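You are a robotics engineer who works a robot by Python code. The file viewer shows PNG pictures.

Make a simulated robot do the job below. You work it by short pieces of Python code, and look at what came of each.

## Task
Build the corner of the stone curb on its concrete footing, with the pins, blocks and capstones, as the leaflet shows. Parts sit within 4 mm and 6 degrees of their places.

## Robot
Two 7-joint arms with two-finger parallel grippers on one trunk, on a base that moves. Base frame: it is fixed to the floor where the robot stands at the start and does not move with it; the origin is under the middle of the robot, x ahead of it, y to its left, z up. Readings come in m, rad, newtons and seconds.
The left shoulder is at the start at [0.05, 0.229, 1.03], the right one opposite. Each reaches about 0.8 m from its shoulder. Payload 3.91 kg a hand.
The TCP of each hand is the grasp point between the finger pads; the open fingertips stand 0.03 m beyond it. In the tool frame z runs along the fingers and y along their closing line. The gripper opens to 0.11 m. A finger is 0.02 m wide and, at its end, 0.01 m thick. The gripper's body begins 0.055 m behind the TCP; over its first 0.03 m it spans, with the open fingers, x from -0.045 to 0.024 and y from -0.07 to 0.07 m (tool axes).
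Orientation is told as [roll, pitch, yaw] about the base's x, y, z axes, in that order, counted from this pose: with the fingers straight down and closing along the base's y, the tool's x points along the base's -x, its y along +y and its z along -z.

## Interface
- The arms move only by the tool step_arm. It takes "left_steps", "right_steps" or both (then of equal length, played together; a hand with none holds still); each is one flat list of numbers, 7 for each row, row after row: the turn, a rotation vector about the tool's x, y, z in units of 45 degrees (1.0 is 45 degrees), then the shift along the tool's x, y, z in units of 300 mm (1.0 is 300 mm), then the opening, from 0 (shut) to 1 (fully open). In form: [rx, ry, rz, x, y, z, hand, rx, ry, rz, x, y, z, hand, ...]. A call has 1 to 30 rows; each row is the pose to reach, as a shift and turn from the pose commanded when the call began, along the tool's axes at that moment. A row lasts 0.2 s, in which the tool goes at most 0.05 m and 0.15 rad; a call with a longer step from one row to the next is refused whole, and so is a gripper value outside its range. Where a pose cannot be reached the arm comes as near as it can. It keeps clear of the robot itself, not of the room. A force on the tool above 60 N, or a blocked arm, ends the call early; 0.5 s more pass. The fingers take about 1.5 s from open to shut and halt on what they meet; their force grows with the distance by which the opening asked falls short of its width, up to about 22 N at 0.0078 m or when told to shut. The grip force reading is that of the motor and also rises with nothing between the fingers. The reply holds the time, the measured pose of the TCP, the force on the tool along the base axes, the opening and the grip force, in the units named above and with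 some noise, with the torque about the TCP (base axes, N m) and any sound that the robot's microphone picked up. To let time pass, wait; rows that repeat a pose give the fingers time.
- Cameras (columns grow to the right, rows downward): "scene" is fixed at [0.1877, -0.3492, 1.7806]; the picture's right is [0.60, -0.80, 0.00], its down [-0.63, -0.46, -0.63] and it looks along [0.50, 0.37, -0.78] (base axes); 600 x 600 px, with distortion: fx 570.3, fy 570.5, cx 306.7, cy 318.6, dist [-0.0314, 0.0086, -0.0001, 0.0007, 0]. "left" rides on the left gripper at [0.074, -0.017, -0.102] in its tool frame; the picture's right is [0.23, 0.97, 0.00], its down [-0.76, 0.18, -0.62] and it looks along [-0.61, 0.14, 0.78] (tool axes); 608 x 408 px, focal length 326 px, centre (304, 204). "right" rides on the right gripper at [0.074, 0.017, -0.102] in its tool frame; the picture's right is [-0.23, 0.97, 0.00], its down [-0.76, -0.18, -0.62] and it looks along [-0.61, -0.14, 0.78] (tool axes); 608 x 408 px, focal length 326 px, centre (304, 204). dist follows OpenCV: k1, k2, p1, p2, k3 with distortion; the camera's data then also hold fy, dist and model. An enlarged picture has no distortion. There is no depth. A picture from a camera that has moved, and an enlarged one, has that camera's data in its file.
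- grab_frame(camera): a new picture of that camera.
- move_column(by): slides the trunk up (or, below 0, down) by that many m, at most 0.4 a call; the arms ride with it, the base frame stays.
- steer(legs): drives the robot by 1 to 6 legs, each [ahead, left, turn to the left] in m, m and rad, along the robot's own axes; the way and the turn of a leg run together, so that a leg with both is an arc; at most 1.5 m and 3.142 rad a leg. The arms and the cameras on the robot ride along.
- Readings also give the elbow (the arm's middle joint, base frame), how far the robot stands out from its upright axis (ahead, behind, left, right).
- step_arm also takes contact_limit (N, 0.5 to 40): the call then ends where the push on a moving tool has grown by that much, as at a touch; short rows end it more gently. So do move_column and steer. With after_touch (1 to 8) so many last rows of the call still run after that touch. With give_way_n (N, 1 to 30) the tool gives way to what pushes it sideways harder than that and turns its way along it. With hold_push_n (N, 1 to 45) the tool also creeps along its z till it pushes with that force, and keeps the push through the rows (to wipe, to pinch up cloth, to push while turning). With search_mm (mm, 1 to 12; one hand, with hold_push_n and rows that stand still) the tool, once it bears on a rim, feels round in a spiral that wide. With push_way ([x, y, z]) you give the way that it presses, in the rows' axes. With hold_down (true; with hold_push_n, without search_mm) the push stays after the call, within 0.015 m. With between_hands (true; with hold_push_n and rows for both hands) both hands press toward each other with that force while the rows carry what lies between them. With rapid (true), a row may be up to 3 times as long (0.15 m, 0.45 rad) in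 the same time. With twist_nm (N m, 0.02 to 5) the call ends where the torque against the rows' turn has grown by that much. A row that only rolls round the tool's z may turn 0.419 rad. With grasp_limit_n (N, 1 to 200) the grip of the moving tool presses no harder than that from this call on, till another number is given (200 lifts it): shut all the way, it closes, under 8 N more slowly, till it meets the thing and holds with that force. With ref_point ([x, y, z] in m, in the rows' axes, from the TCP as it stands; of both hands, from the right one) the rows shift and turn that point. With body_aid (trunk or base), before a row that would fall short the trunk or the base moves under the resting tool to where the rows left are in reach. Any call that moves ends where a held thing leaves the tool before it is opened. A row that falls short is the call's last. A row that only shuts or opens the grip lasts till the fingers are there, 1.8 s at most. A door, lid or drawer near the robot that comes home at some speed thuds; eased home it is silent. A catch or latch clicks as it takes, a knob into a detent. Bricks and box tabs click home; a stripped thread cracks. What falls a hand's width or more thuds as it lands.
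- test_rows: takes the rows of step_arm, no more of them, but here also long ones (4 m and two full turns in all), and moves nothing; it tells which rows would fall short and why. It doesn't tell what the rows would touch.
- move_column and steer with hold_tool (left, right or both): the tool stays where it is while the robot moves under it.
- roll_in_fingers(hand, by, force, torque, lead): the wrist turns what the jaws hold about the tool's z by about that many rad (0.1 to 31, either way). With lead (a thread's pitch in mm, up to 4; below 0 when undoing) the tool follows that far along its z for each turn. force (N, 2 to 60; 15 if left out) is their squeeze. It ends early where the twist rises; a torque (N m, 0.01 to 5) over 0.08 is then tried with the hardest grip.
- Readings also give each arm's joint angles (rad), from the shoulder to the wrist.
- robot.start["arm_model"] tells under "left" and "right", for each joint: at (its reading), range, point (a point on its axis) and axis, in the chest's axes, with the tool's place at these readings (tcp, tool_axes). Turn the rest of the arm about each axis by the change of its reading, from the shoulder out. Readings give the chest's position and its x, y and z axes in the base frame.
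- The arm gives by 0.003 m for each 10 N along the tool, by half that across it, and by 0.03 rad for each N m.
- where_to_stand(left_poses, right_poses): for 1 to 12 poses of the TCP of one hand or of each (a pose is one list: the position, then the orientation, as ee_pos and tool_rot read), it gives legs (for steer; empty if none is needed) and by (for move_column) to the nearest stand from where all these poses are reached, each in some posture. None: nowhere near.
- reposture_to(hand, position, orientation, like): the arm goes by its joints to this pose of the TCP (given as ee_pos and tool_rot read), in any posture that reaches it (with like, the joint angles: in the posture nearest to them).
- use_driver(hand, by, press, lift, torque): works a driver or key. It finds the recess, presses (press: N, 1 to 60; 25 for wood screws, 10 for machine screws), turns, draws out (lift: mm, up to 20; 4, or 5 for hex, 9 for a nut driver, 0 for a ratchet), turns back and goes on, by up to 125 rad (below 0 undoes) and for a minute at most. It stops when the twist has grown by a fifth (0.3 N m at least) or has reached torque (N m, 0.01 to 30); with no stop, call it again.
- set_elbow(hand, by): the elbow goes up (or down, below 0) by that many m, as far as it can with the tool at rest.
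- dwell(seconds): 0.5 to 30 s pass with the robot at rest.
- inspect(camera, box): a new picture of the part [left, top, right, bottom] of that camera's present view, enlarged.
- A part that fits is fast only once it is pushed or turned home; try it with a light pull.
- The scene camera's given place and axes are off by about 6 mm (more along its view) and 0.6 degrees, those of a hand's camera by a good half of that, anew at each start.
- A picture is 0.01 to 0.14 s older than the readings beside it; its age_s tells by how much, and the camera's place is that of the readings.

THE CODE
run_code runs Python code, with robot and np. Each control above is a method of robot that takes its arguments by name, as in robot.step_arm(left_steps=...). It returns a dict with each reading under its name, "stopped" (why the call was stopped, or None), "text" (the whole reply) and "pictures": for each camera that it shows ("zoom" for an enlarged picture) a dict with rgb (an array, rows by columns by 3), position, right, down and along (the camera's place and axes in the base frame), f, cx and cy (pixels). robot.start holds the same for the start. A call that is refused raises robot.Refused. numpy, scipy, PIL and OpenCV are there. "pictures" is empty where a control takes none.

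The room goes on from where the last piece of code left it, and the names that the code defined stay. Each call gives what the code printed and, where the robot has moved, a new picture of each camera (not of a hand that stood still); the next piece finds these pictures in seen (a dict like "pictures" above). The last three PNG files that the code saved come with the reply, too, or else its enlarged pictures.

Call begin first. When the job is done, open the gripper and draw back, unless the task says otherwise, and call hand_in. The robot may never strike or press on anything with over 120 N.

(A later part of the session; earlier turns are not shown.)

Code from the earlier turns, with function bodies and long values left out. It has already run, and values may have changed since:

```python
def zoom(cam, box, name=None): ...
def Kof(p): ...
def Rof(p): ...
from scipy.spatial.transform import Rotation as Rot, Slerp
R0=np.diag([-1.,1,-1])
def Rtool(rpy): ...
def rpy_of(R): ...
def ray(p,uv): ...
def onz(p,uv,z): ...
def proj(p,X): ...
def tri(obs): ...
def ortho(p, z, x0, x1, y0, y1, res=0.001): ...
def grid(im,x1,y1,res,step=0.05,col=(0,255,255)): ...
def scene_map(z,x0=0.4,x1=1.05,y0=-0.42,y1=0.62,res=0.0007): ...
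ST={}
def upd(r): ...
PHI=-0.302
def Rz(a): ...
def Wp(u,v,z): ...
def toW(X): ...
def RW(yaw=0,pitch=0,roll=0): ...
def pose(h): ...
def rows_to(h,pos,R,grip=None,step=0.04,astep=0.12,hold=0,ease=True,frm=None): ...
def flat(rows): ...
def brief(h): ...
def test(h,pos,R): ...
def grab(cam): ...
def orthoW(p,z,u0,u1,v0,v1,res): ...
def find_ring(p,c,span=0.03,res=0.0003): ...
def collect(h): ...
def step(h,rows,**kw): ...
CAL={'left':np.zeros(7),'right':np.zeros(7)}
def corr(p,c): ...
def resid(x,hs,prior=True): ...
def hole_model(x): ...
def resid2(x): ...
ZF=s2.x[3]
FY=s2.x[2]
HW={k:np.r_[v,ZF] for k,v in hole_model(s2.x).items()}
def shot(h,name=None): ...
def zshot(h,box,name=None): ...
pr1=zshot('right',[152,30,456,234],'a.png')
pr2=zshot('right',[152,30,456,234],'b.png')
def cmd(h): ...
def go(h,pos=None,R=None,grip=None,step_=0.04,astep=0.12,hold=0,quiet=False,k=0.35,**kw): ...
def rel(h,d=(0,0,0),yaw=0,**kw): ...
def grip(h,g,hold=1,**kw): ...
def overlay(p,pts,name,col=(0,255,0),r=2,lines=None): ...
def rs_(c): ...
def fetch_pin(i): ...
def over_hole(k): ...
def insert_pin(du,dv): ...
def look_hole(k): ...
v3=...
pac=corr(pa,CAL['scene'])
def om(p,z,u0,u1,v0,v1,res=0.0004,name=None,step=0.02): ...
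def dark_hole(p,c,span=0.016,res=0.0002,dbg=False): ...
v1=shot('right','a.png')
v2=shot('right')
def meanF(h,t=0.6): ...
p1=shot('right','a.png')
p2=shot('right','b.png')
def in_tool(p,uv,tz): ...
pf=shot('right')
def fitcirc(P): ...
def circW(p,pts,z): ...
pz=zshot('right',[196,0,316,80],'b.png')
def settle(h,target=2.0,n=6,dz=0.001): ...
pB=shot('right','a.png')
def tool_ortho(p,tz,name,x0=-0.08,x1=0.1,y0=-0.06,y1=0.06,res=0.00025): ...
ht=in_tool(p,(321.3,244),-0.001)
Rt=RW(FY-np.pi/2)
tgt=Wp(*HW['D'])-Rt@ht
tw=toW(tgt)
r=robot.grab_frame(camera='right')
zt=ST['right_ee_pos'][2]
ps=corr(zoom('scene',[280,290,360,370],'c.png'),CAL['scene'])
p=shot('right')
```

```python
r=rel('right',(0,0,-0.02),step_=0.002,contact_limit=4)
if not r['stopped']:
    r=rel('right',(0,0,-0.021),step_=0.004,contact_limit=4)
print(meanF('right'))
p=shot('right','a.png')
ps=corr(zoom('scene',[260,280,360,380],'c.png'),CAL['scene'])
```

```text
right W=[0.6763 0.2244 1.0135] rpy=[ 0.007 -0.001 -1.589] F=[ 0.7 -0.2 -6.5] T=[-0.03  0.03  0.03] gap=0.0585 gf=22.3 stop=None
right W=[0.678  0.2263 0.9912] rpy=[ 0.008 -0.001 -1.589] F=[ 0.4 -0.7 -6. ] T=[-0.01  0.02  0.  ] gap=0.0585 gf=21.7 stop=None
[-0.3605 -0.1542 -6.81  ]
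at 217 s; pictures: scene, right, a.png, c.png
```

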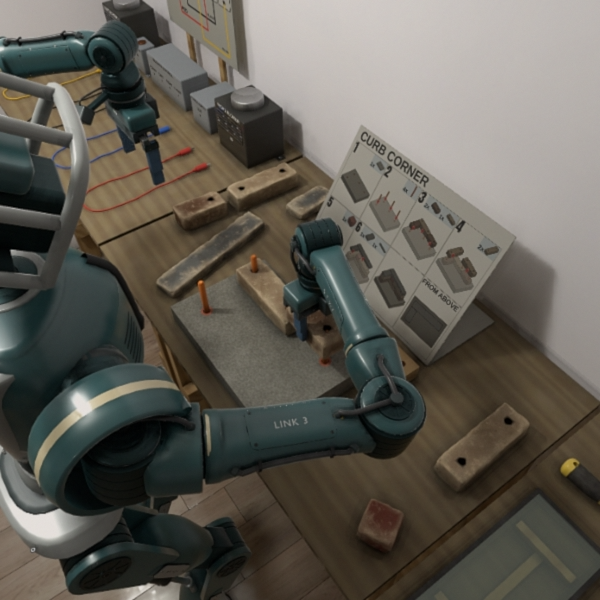

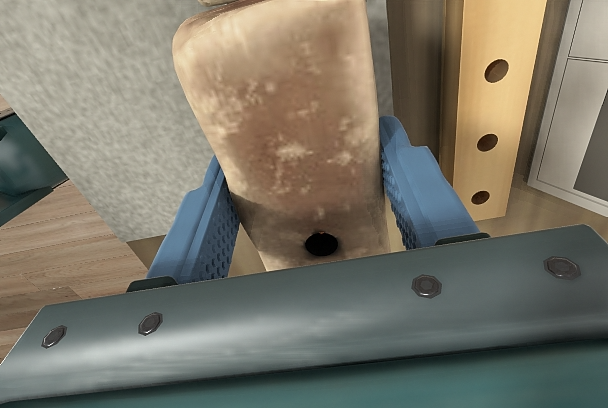

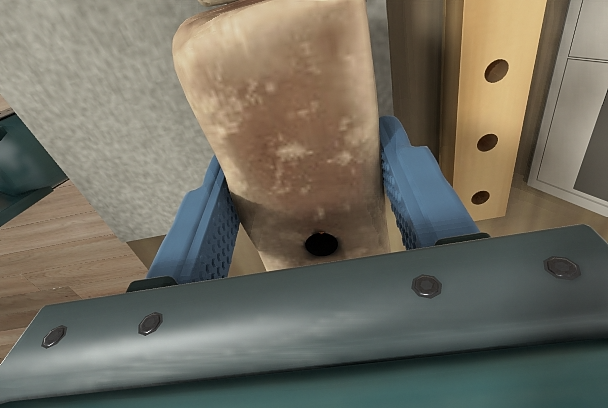

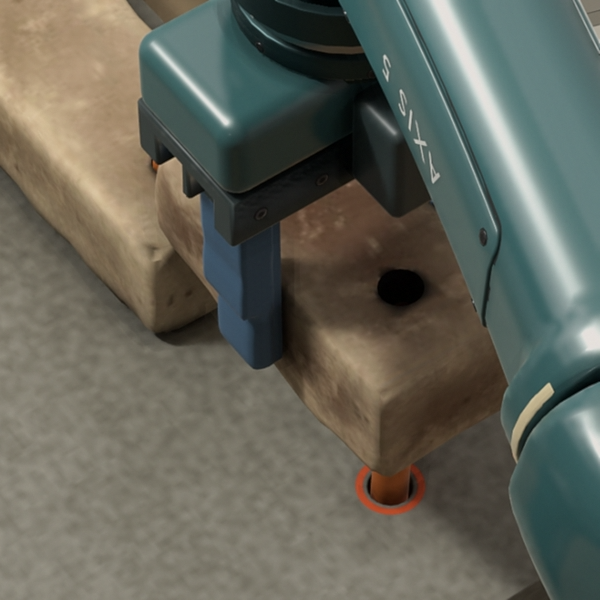

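```python
r=rel('right',(0,0,-0.06),step_=0.003,contact_limit=5)
if ST['right_ee_pos'][2]<0.943: settle('right')
p=shot('right','a.png')
ps=corr(zoom('scene',[260,280,360,380],'c.png'),CAL['scene'])
```

```text
>> stopped in row 20 (right hand): the force on the tool changed by as much as was asked; the commanded pose now lies on the row's line, as far along as the tool got
right W=[0.677  0.2238 0.9407] rpy=[ 0.004  0.002 -1.586] F=[-0.5  0.6 -4.9] T=[0.03 0.08 0.04] gap=0.0586 gf=21.6 stop=stopped in row 20 (right hand): the force on the tool changed by as much as was asked; the commanded pose now lies on the row's line, as far along as the tool got
 F [-0.6 -0.  -5.5] z 0.9407 T [0.07 0.04 0.01]
 F [-0.2 -0.3 -3. ] z 0.9406 T [0.07 0.05 0.06]
 F [ 0.8 -0.6  0.2] z 0.9406 T [0.04 0.19 0.01]
 F [ 1.  -0.7  2.8] z 0.9406 T [0.04 0.2  0.02]
at 225 s; pictures: scene, right, a.png, c.png
```

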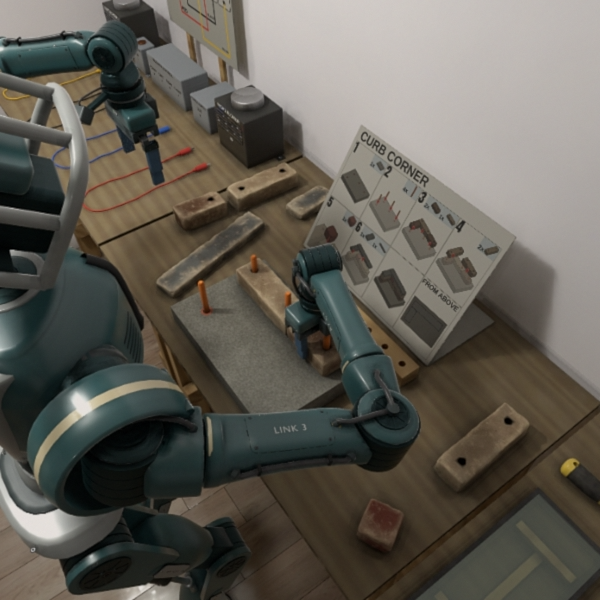

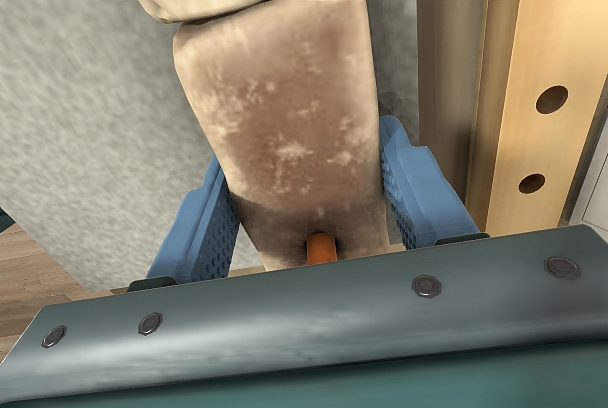

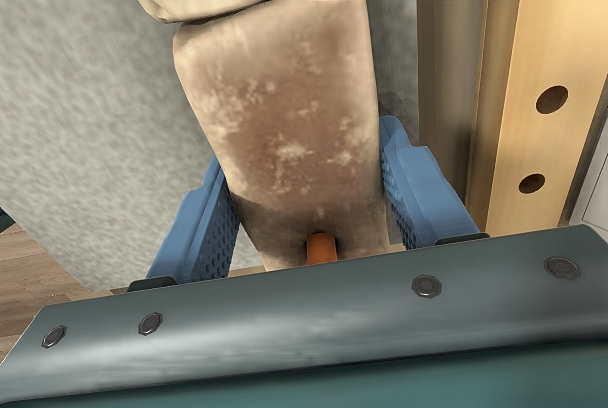

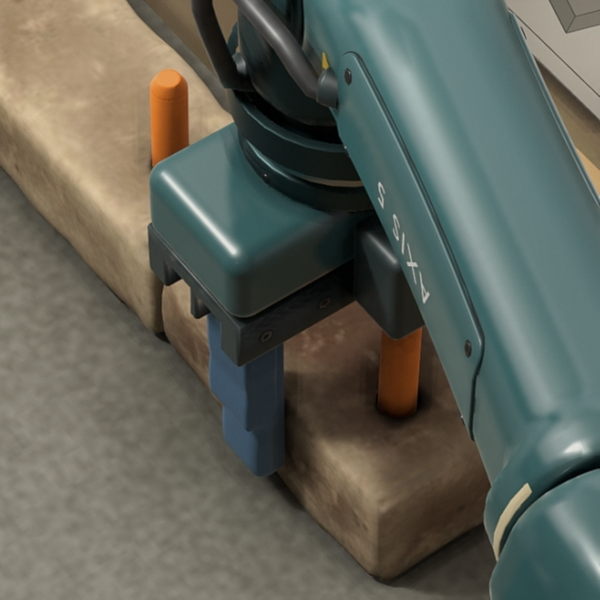

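```python
grip('right',0.72)
rel('right',(0,0,0.09),step_=0.025)
go('right',Wp(0.66,0.29,1.08),RW(-np.pi/2+0.2,0.25),grip=1.0,hold=3)
p=shot('right');om(p,0.939,0.6,0.76,0.13,0.42,res=0.0003,name='a.png',step=0.01)
go('right',Wp(0.66,0.27,1.08),RW(0.1,0.25),hold=3)
p=shot('right');om(p,0.939,0.6,0.76,0.13,0.48,res=0.0003,name='b.png',step=0.01)
```

```text
right W=[0.6773 0.2238 0.9408] rpy=[ 0.001  0.002 -1.586] F=[ 0.3 -0.1  1.1] T=[0.   0.02 0.01] gap=0.0795 gf=0.1 stop=None
right W=[0.6758 0.2242 1.0279] rpy=[-0.001  0.002 -1.586] F=[-0.3  0.2  0.3] T=[-0.03  0.   -0.01] gap=0.0795 gf=0.0 stop=None
right W=[0.6614 0.2927 1.0753] rpy=[ 0.004  0.252 -1.372] F=[-0.1 -0.  -0.3] T=[-0.01 -0.    0.  ] gap=0.11 gf=0.1 stop=None
right W=[0.6585 0.2706 1.0756] rpy=[0.    0.247 0.096] F=[1.  0.6 0.1] T=[0.02 0.03 0.01] gap=0.11 gf=0.0 stop=None
at 233 s; pictures: scene, right, a.png, b.png
```

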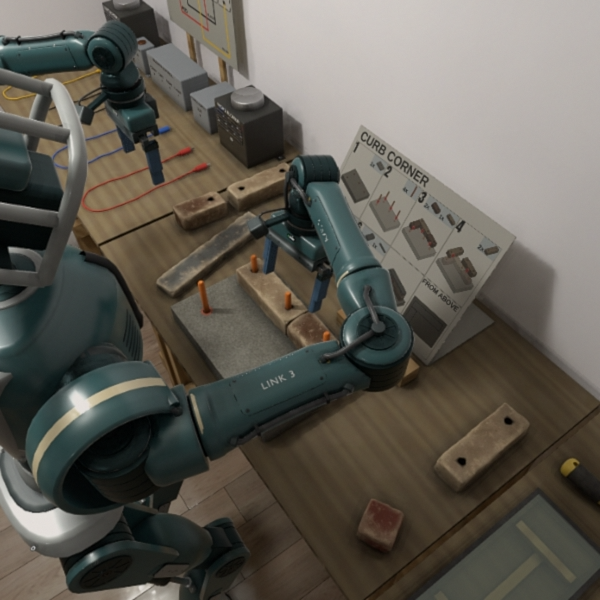

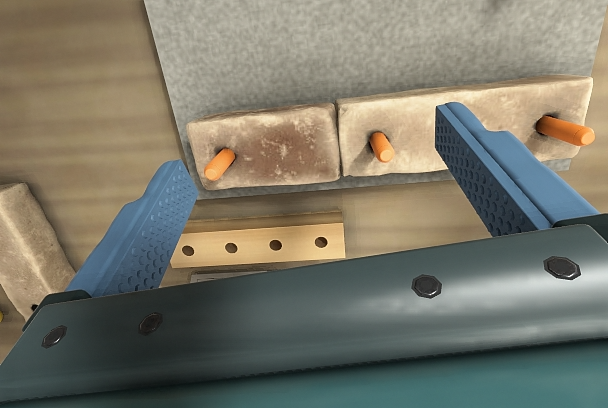

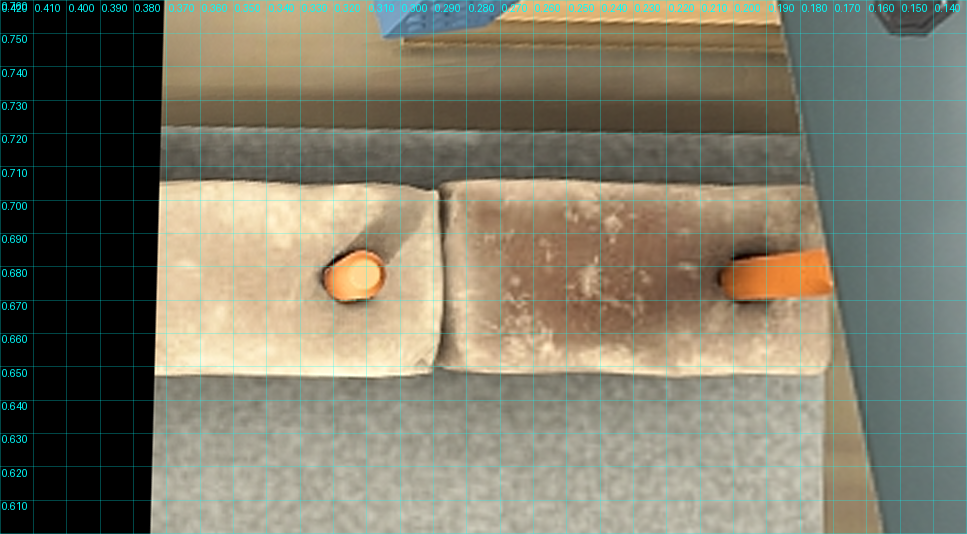

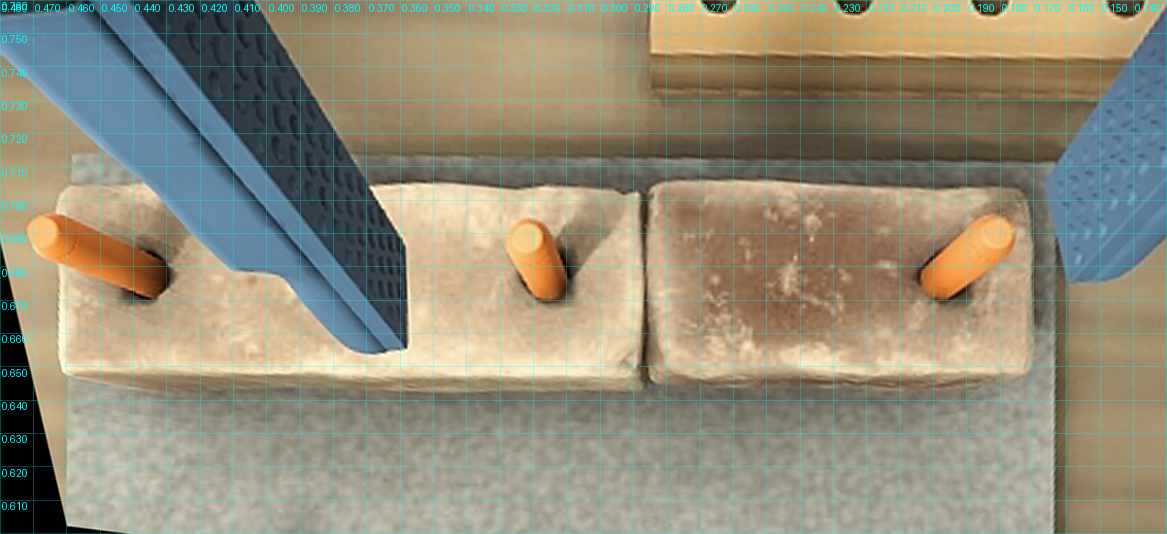

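```python
go('right',Wp(0.62,-0.08,1.08),RW(-0.2),quiet=True)
go('left',Wp(0.66,0.70,1.08),RW(0.0),hold=2)
w1=shot('left');om(w1,0.895,0.52,0.92,0.5,0.85,res=0.0005,name='a.png')
go('left',Wp(0.80,0.66,1.08),RW(0.0),hold=2)
w2=shot('left');om(w2,0.895,0.7,1.04,0.5,0.85,res=0.0005,name='b.png')
om(pac,0.895,0.52,1.04,0.5,0.85,res=0.0005,name='c.png')
```

```text
left W=[0.6614 0.6979 1.079 ] rpy=[ 0.002  0.003 -0.003] F=[-0.7  0.3  0.3] T=[-0.01  0.01 -0.04] gap=0.11 gf=0.1 stop=None
left W=[0.7995 0.662  1.081 ] rpy=[ 0.002  0.003 -0.003] F=[-0.6  0.  -1.3] T=[0.01 0.03 0.  ] gap=0.11 gf=0.0 stop=None
at 240 s; pictures: scene, right, left, a.png, b.png, c.png
```

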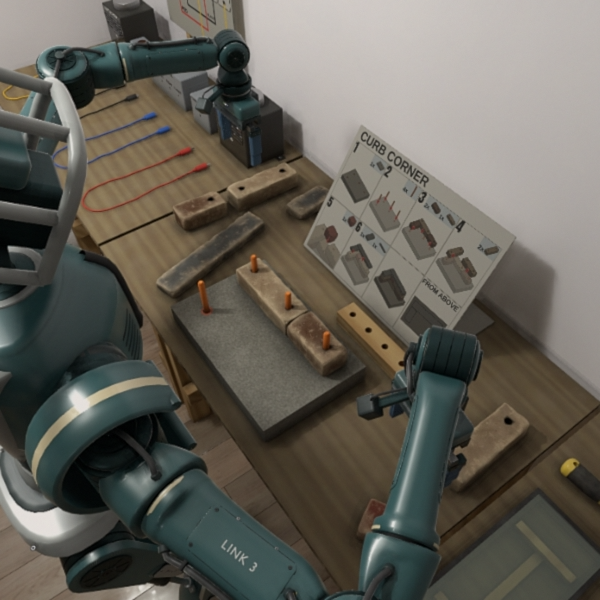

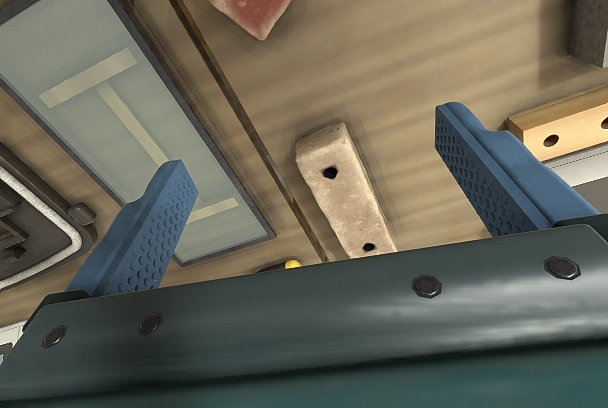

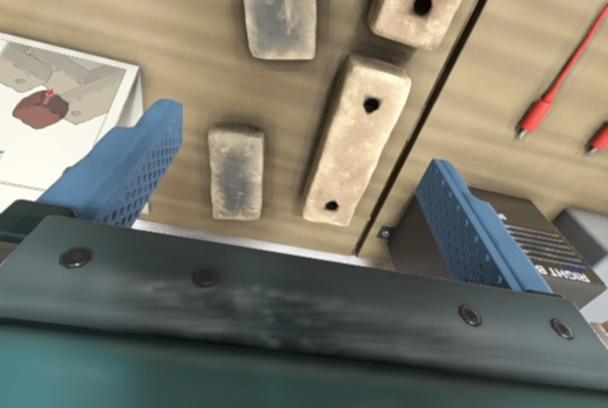

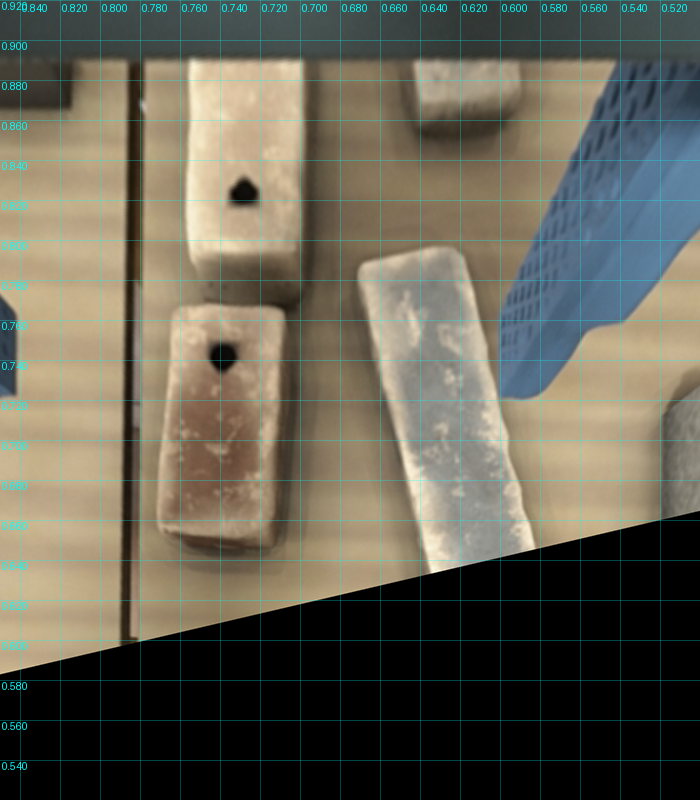

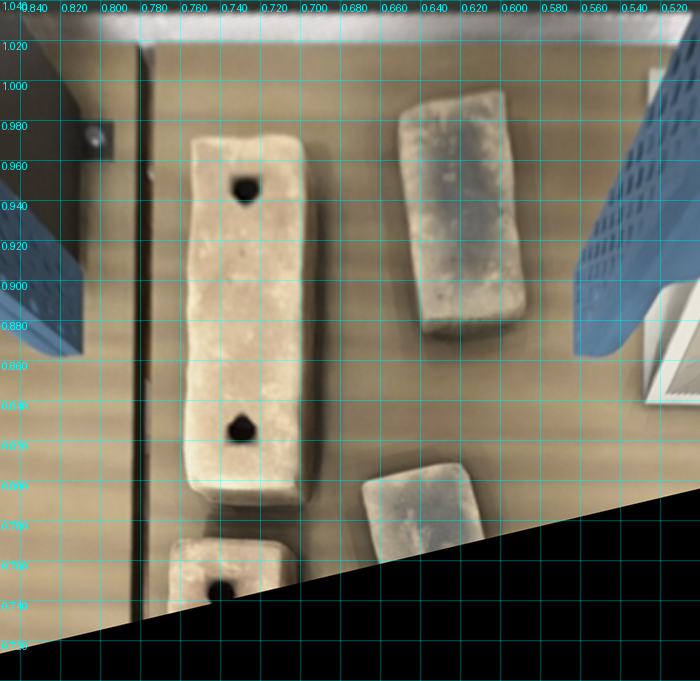

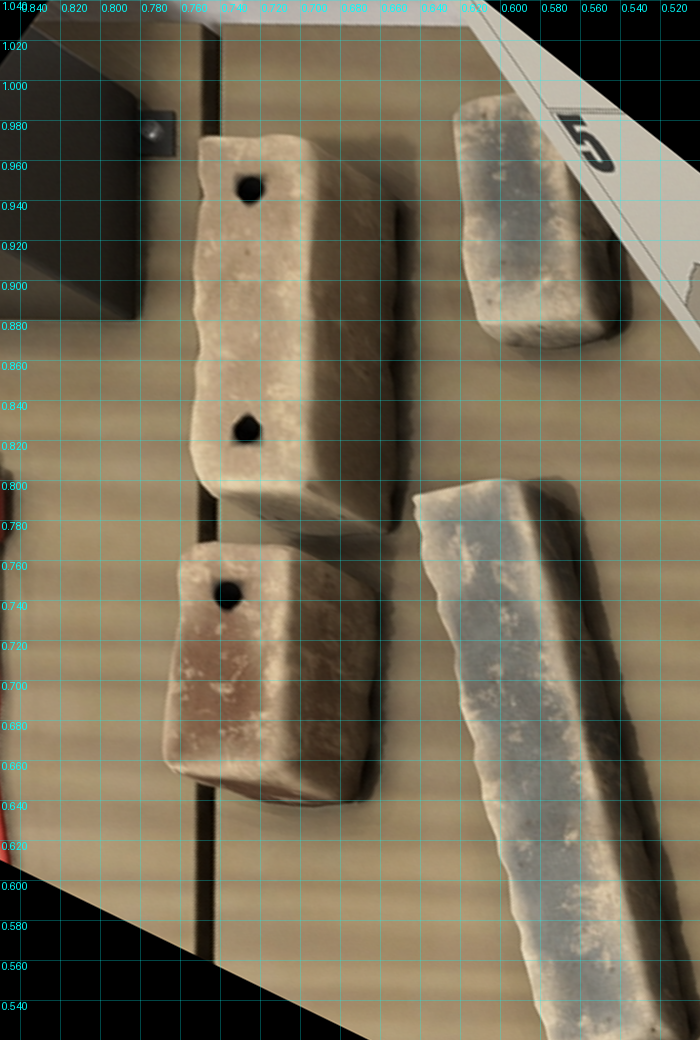

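```python
go('left',Wp(0.713,0.740,1.02),RW(-0.065),grip=0.7,hold=2,quiet=True)
go('left',Wp(0.713,0.740,0.945),RW(-0.065),step_=0.025,hold=2)
p=shot('left');om(p,0.895,0.62,0.82,0.66,0.82,res=0.0003,name='a.png',step=0.01);print(dark_hole(p,(0.7425,0.738,0.895)))
```

```text
left W=[0.716  0.7399 0.9443] rpy=[-0.003 -0.001 -0.064] F=[ 0.6 -0.7 -0.4] T=[-0.02 -0.01  0.02] gap=0.0767 gf=0.1 stop=None
(array([0.7423, 0.7386, 0.895 ]), np.float64(0.014140351413780705))
at 242 s; pictures: scene, left, a.png
```

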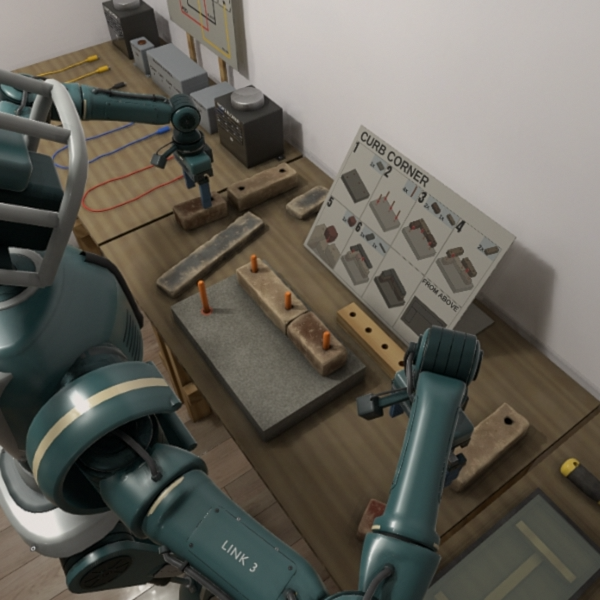

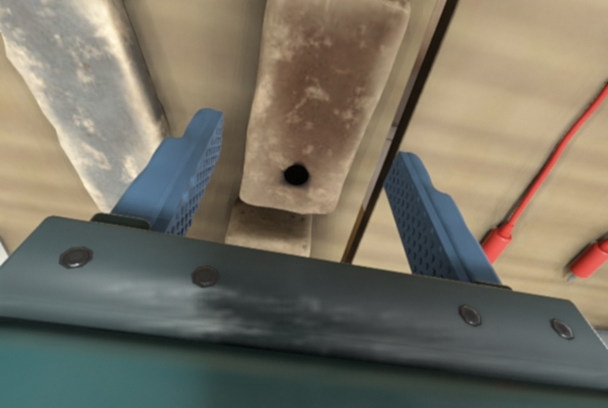

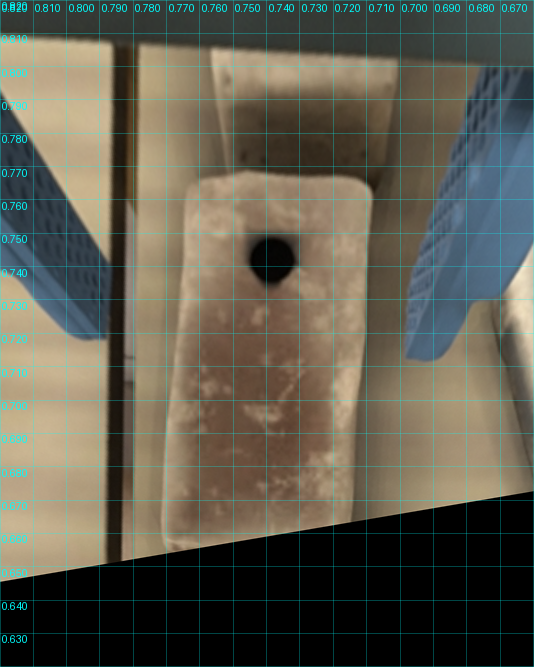

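```python
NOM={'right':(np.array([0.074,0.017,-0.102]),None),'left':(np.array([0.074,-0.017,-0.102]),None)}
def mount(h):
    # camera in the tool frame, from the start readings' axes averaged over many pictures
    L=MP[h];pos=np.mean([q['tcp'][1].T@(q['position']-q['tcp'][0]) for q in L],0)
    Rm=Rot.from_matrix([q['tcp'][1].T@Rof(q).T for q in L]).mean().as_matrix();return pos,Rm
MP={'right':[pz,pf,p2,p1,pB,v1,pr1,pr2,v2,v3],'left':[w1,w2,p]}
def clean(p,h):
    pos,Rm=mount(h);q=dict(p);pp,RR=p['tcp'];q['position']=pp+RR@pos;q['right'],q['down'],q['along']=(RR@Rm).T;return q
r=go('left',Wp(0.7135,0.7405,0.895),RW(-0.065),step_=0.01,contact_limit=4)
if not r['stopped']:
    grip('left',0.0);zg=ST['left_ee_pos'][2];MP['left'].append(shot('left'))
    if ST['left_finger_gap']>0.05:
        rel('left',(0,0,0.02),step_=0.008,hold=2);print(meanF('left'))
        p=shot('left');MP['left'].append(p);print(mount('left'))
        q=tool_ortho(clean(p,'left'),-0.001,'a.png');print(dark_hole(q,(0.03,0,0.001),span=0.011))
```

```text
left W=[0.7126 0.7409 0.8958] rpy=[-0.003 -0.001 -0.064] F=[-0.2 -0.5 -0.5] T=[ 0.01  0.   -0.03] gap=0.0767 gf=0.0 stop=None
left W=[0.7122 0.7415 0.8949] rpy=[-0.003 -0.003 -0.064] F=[-0.7 -0.2 -0.2] T=[ 0.11 -0.28  0.01] gap=0.0588 gf=22.0 stop=None
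left W=[0.7125 0.7402 0.9162] rpy=[-0.003 -0.001 -0.064] F=[-0.8  0.8 -6.1] T=[ 0.   -0.01  0.01] gap=0.0588 gf=22.2 stop=None
[ 0.1196 -0.3503 -7.26  ]
(array([ 0.0708, -0.0164, -0.0994]), array([[ 0.2299, -0.7599, -0.608 ],
       [ 0.9732,  0.1835,  0.1385],
       [ 0.0063, -0.6236,  0.7817]]))
(array([0.0272, 0.0013, 0.001 ]), np.float64(0.013013103375051498))
at 249 s; pictures: scene, left, a.png
```

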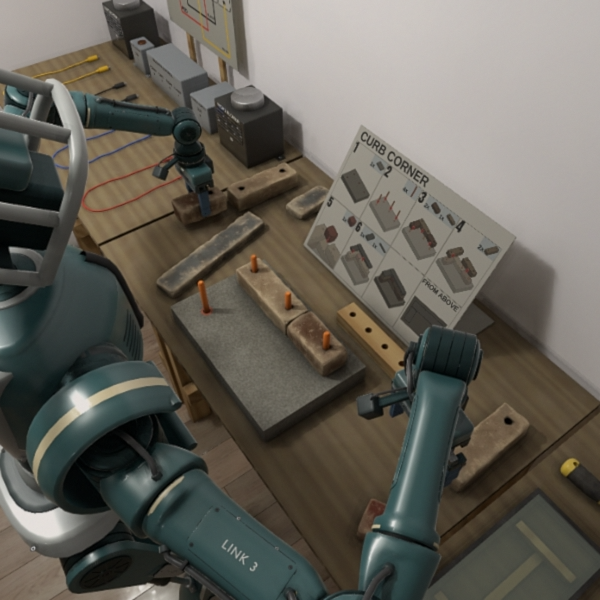

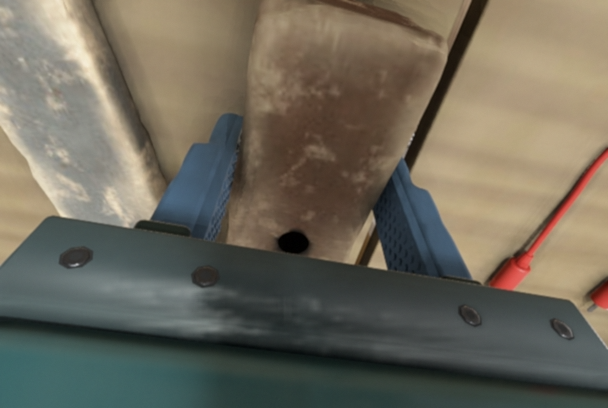

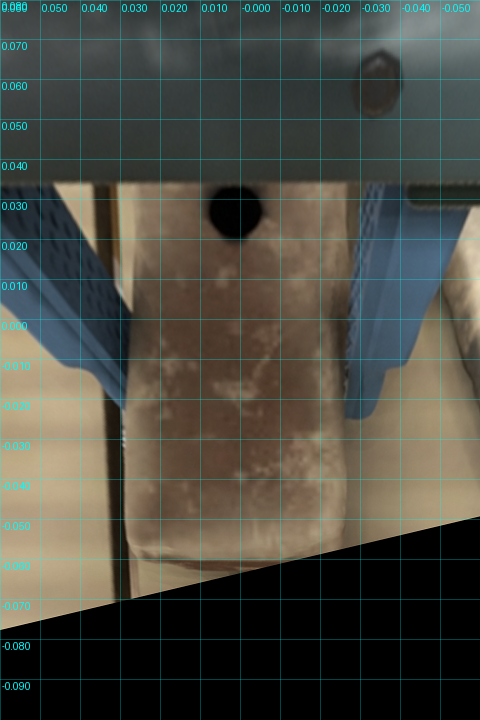

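```python
ht=np.array([-0.029,0.0013,0]);Rt=RW(FY-np.pi)
tw=toW(Wp(*HW['A'])-Rt@ht);print(tw)
rel('left',(0,0,0.135),step_=0.025,quiet=True)
go('left',Wp(0.65,0.60,1.05),RW(-1.7),step_=0.025,astep=0.1,quiet=True,k=0.2)
test('left',Wp(tw[0],tw[1],1.045),Rt)
go('left',Wp(tw[0],tw[1],1.045),Rt,step_=0.025,astep=0.1,hold=2,k=0.2)
print(ST['left_joint angles'])
go('left',Wp(tw[0],tw[1],1.034),Rt,step_=0.006,hold=2,k=0.2)
zt=ST['left_ee_pos'][2]
ps=corr(zoom('scene',[160,220,260,320],'c.png'),CAL['scene'])
print(dark_hole(ps,(HW['A'][0],HW['A'][1],zt)),HW['A'])
p=shot('left');print(toW(onz(p,(293,242),p['position'][2]-0.0994)))
```

```text
[0.5877 0.4396 0.8939]
every row is in reach
left W=[0.587  0.4415 1.0438] rpy=[ 0.    -0.001  3.13 ] F=[ 0.4  0.8 -6.5] T=[-0.03  0.01  0.01] gap=0.0588 gf=22.3 stop=None
[1.904, 0.759, -1.841, 2.187, 1.747, -1.405, -1.78]
left W=[0.5866 0.4395 1.0344] rpy=[ 0.    -0.001  3.13 ] F=[ 0.2 -0.4 -6.8] T=[-0.01 -0.03 -0.03] gap=0.0588 gf=21.7 stop=None
(array([0.5557, 0.4361, 1.0344]), np.float64(0.013876770112160321)) [0.5587 0.4387 0.8939]
[0.56   0.4379 1.0331]
at 259 s; pictures: scene, left, c.png
```

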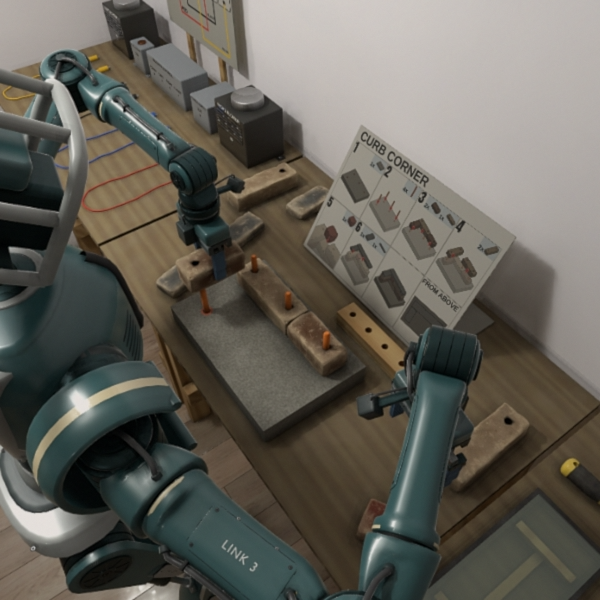

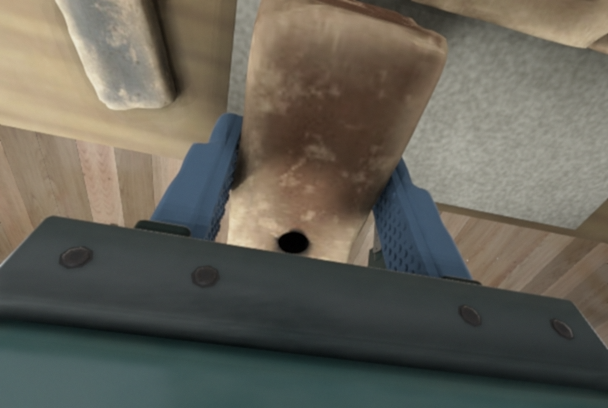

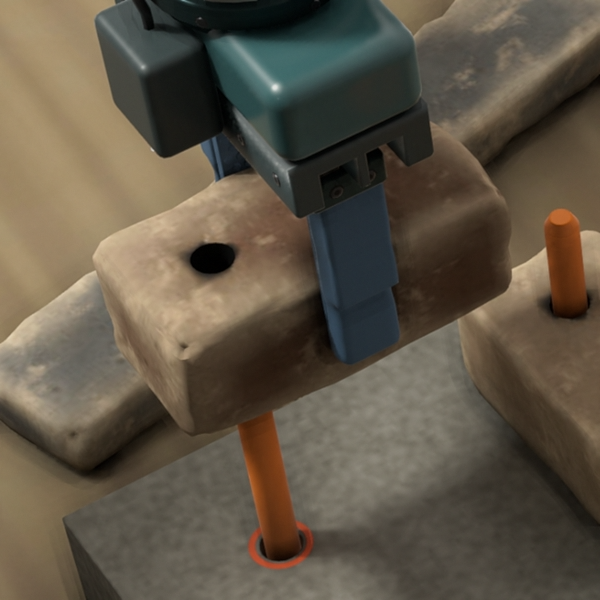

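```python
rel('left',(0.0007,0.0006,-0.001),quiet=True)
r=rel('left',(0,0,-0.022),step_=0.002,contact_limit=4)
if not r['stopped']:
    r=rel('left',(0,0,-0.021),step_=0.004,contact_limit=4)
print(meanF('left'))
p=shot('left','a.png')
ps=corr(zoom('scene',[160,230,260,330],'c.png'),CAL['scene'])
```

```text
left W=[0.5871 0.4397 1.0105] rpy=[ 0.    -0.001  3.13 ] F=[ 0.4 -0.9 -6.8] T=[ 0.01  0.   -0.02] gap=0.0588 gf=21.9 stop=None
left W=[0.5885 0.4379 0.9905] rpy=[ 0.    -0.001  3.13 ] F=[ 0.4  0.  -6.4] T=[0. 0. 0.] gap=0.0588 gf=22.0 stop=None
[-0.0783 -0.1186 -6.62  ]
at 265 s; pictures: scene, left, a.png, c.png
```

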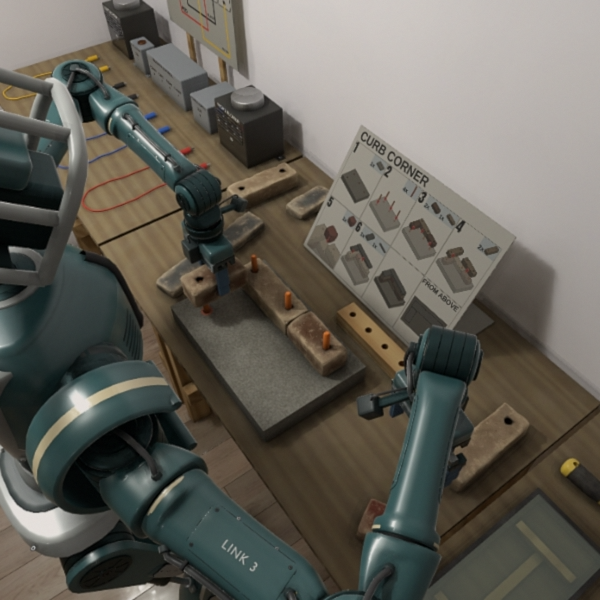

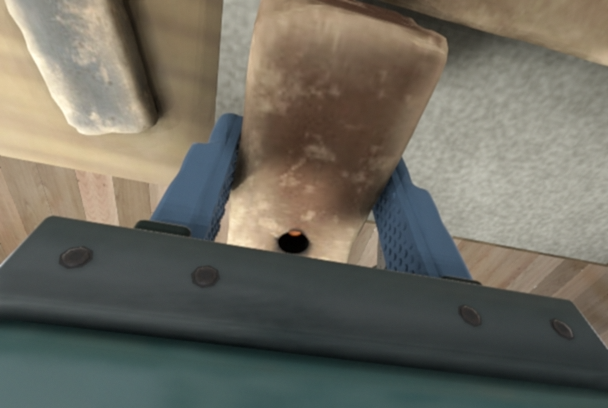

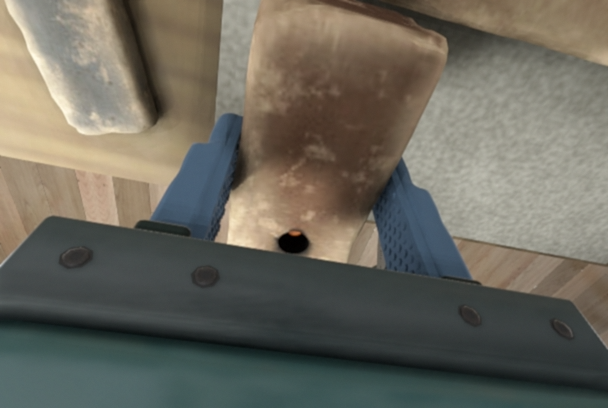

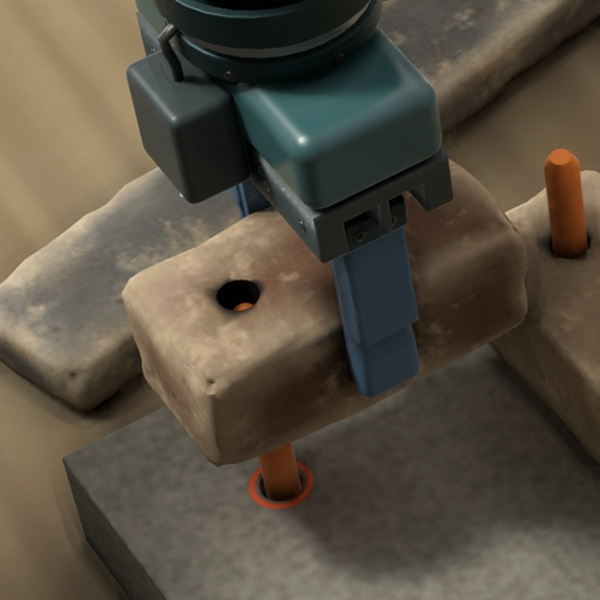

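```python
r=rel('left',(-0.0005,0,-0.06),step_=0.003,contact_limit=5)
if ST['left_ee_pos'][2]<0.944: settle('left')
p=shot('left','a.png')
ps=corr(zoom('scene',[170,240,270,340],'c.png'),CAL['scene'])
```

```text
>> stopped in row 20 (left hand): the force on the tool changed by as much as was asked; the commanded pose now lies on the row's line, as far along as the tool got
left W=[0.589  0.4398 0.9409] rpy=[ 0.    -0.001  3.13 ] F=[ 0.6  0.6 -5.7] T=[ 0.03 -0.03  0.01] gap=0.0588 gf=22.1 stop=stopped in row 20 (left hand): the force on the tool changed by as much as was asked; the commanded pose now lies on the row's line, as far along as the tool got
 F [ 0.1  0.4 -6.1] z 0.9392 T [0.05 0.07 0.  ]
 F [ 0.4  0.9 -3.4] z 0.9419 T [-0.02 -0.14 -0.01]
 F [ 2.1 -0.9  2.2] z 0.9419 T [ 0.13 -0.   -0.05]
at 272 s; pictures: scene, left, a.png, c.png
```

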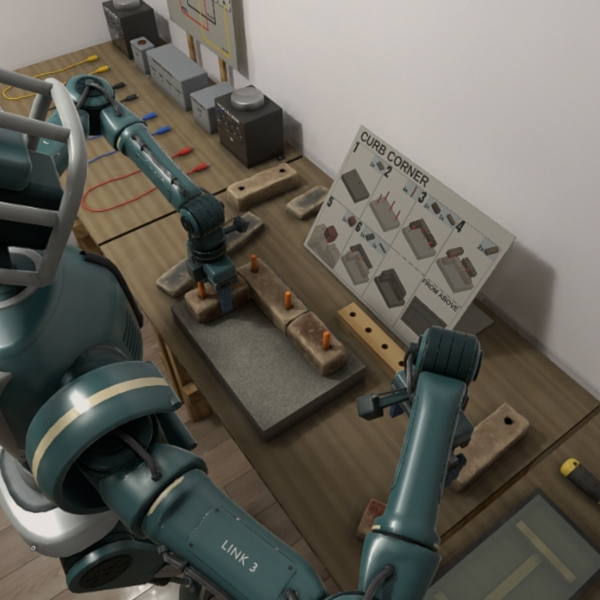

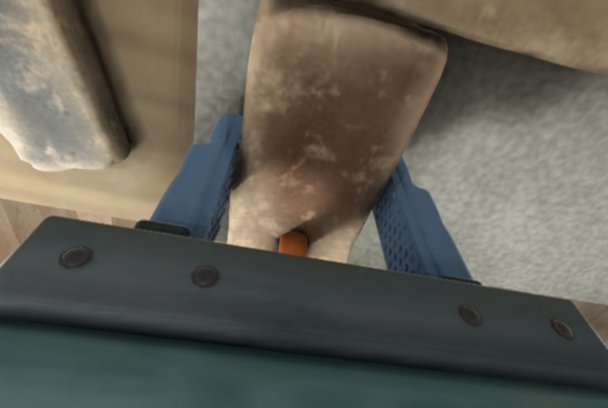

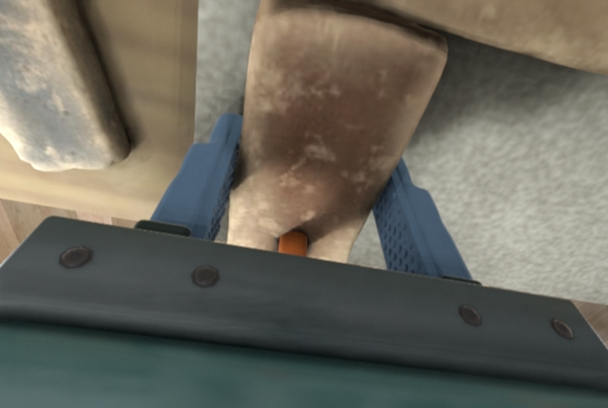

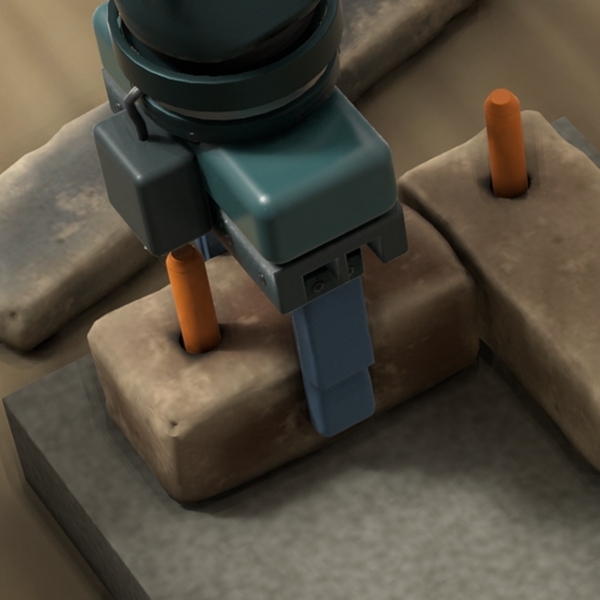

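```python
grip('left',0.72)
rel('left',(0,0,0.10),step_=0.025,quiet=True)
go('left',Wp(0.66,0.62,1.07),RW(-1.6),quiet=True)
go('left',Wp(0.72,0.73,1.06),RW(0),quiet=True)
go('right',Wp(0.60,0.2,1.09),RW(0,0.15),quiet=True)
go('right',Wp(0.58,0.41,1.08),RW(0.0,0.2),hold=3)
p=shot('right');om(p,0.939,0.5,0.74,0.28,0.52,res=0.0003,name='b.png',step=0.01)
```

```text
left W=[0.5879 0.4388 0.9416] rpy=[0.    0.001 3.13 ] F=[ 0.8 -0.6  0. ] T=[-0.02 -0.03  0.01] gap=0.0794 gf=0.0 stop=None
right W=[0.5806 0.41   1.0749] rpy=[0.002 0.203 0.002] F=[ 0.4 -0.4 -0.8] T=[ 0.04  0.   -0.04] gap=0.11 gf=0.1 stop=None
at 287 s; pictures: scene, right, left, b.png
```

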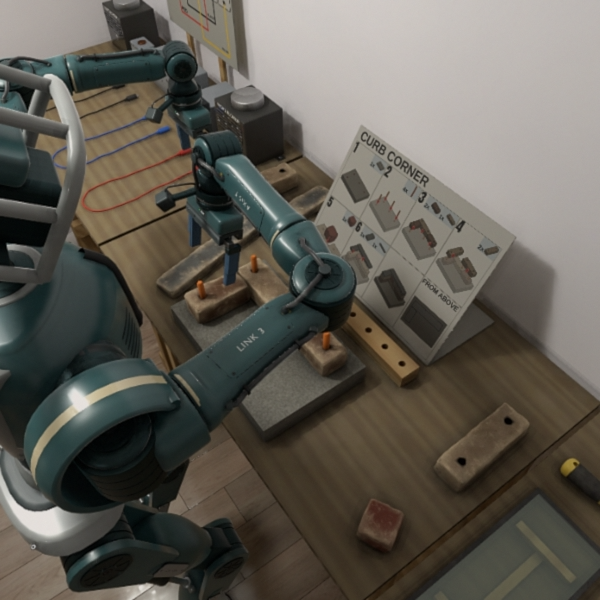

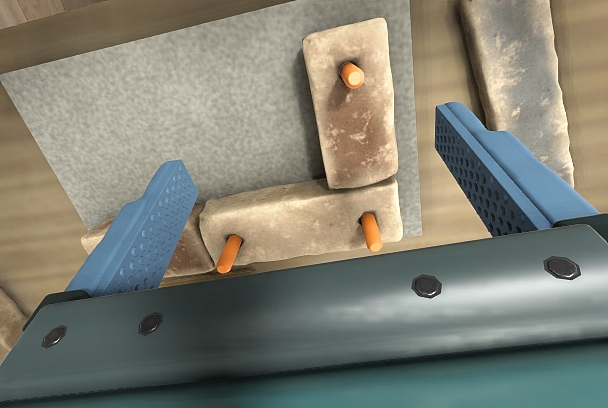

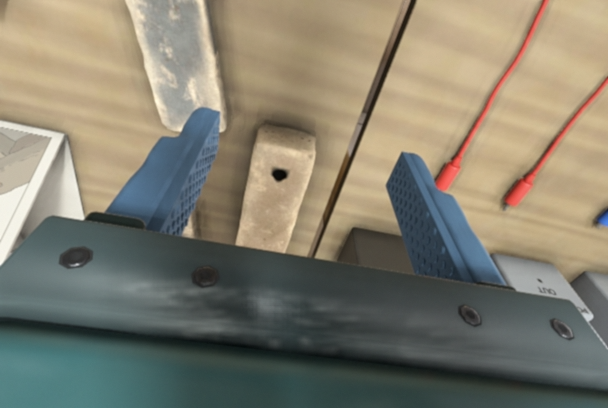

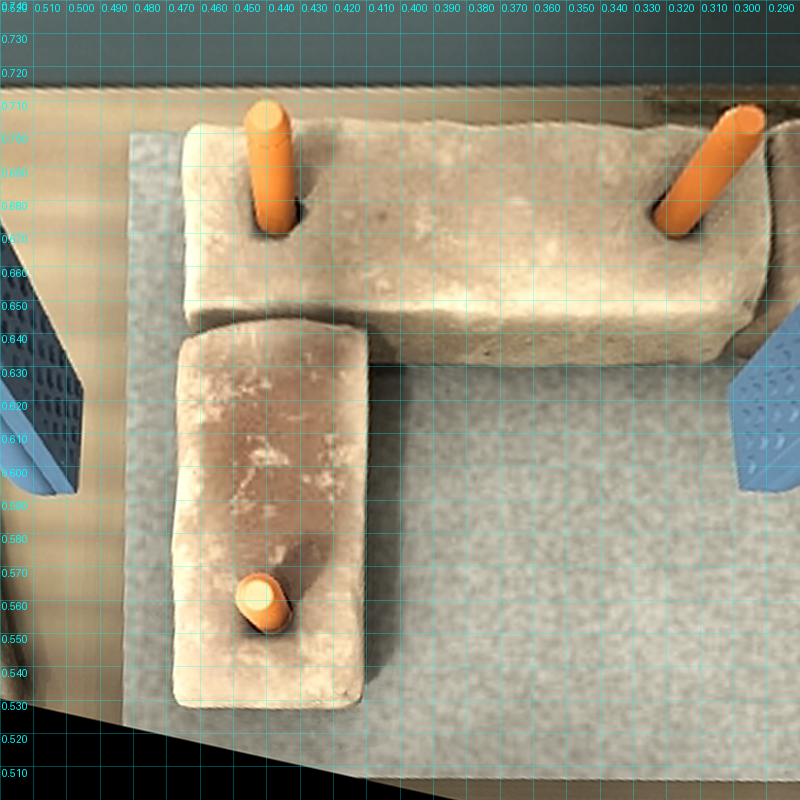

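```python
MP['right'].append(p)
go('right',Wp(0.68,0.1,1.08),RW(0.0),quiet=True,k=0.2)
go('right',Wp(0.755,-0.098,1.0),RW(0.035),grip=0.72,hold=2,k=0.2)
p=shot('right','a.png');MP['right'].append(p)
hh=[dark_hole(p,c)[0] for c in [(0.7343,-0.1001,0.895),(0.854,-0.0955,0.895)]];print(hh)
cen=(hh[0]+hh[1])/2;yw=np.arctan2(*(hh[1]-hh[0])[[1,0]]);print(cen,yw)
assert np.linalg.norm(cen[:2]-[0.794,-0.098])<0.005
go('right',Wp(cen[0],cen[1],0.945),RW(yw),step_=0.02,hold=1,k=0.2)
p=shot('right','b.png');print(dark_hole(p,hh[1]))
```

```text
right W=[ 0.7588 -0.0967  1.0007] rpy=[0.003 0.    0.039] F=[-0.2  0.  -0.6] T=[ 0.02 -0.04 -0.02] gap=0.0789 gf=0.0 stop=None
[array([ 0.7341, -0.1009,  0.895 ]), array([ 0.8537, -0.0965,  0.895 ])]
[ 0.7939 -0.0987  0.895 ] 0.03687727892096956
right W=[ 0.7944 -0.0984  0.9453] rpy=[0.003 0.    0.039] F=[ 0.1 -0.9  0. ] T=[-0.05  0.02  0.01] gap=0.0789 gf=0.1 stop=None
(array([ 0.855 , -0.0966,  0.895 ]), np.float64(0.013862081809433631))
at 292 s; pictures: scene, right, a.png, b.png
```

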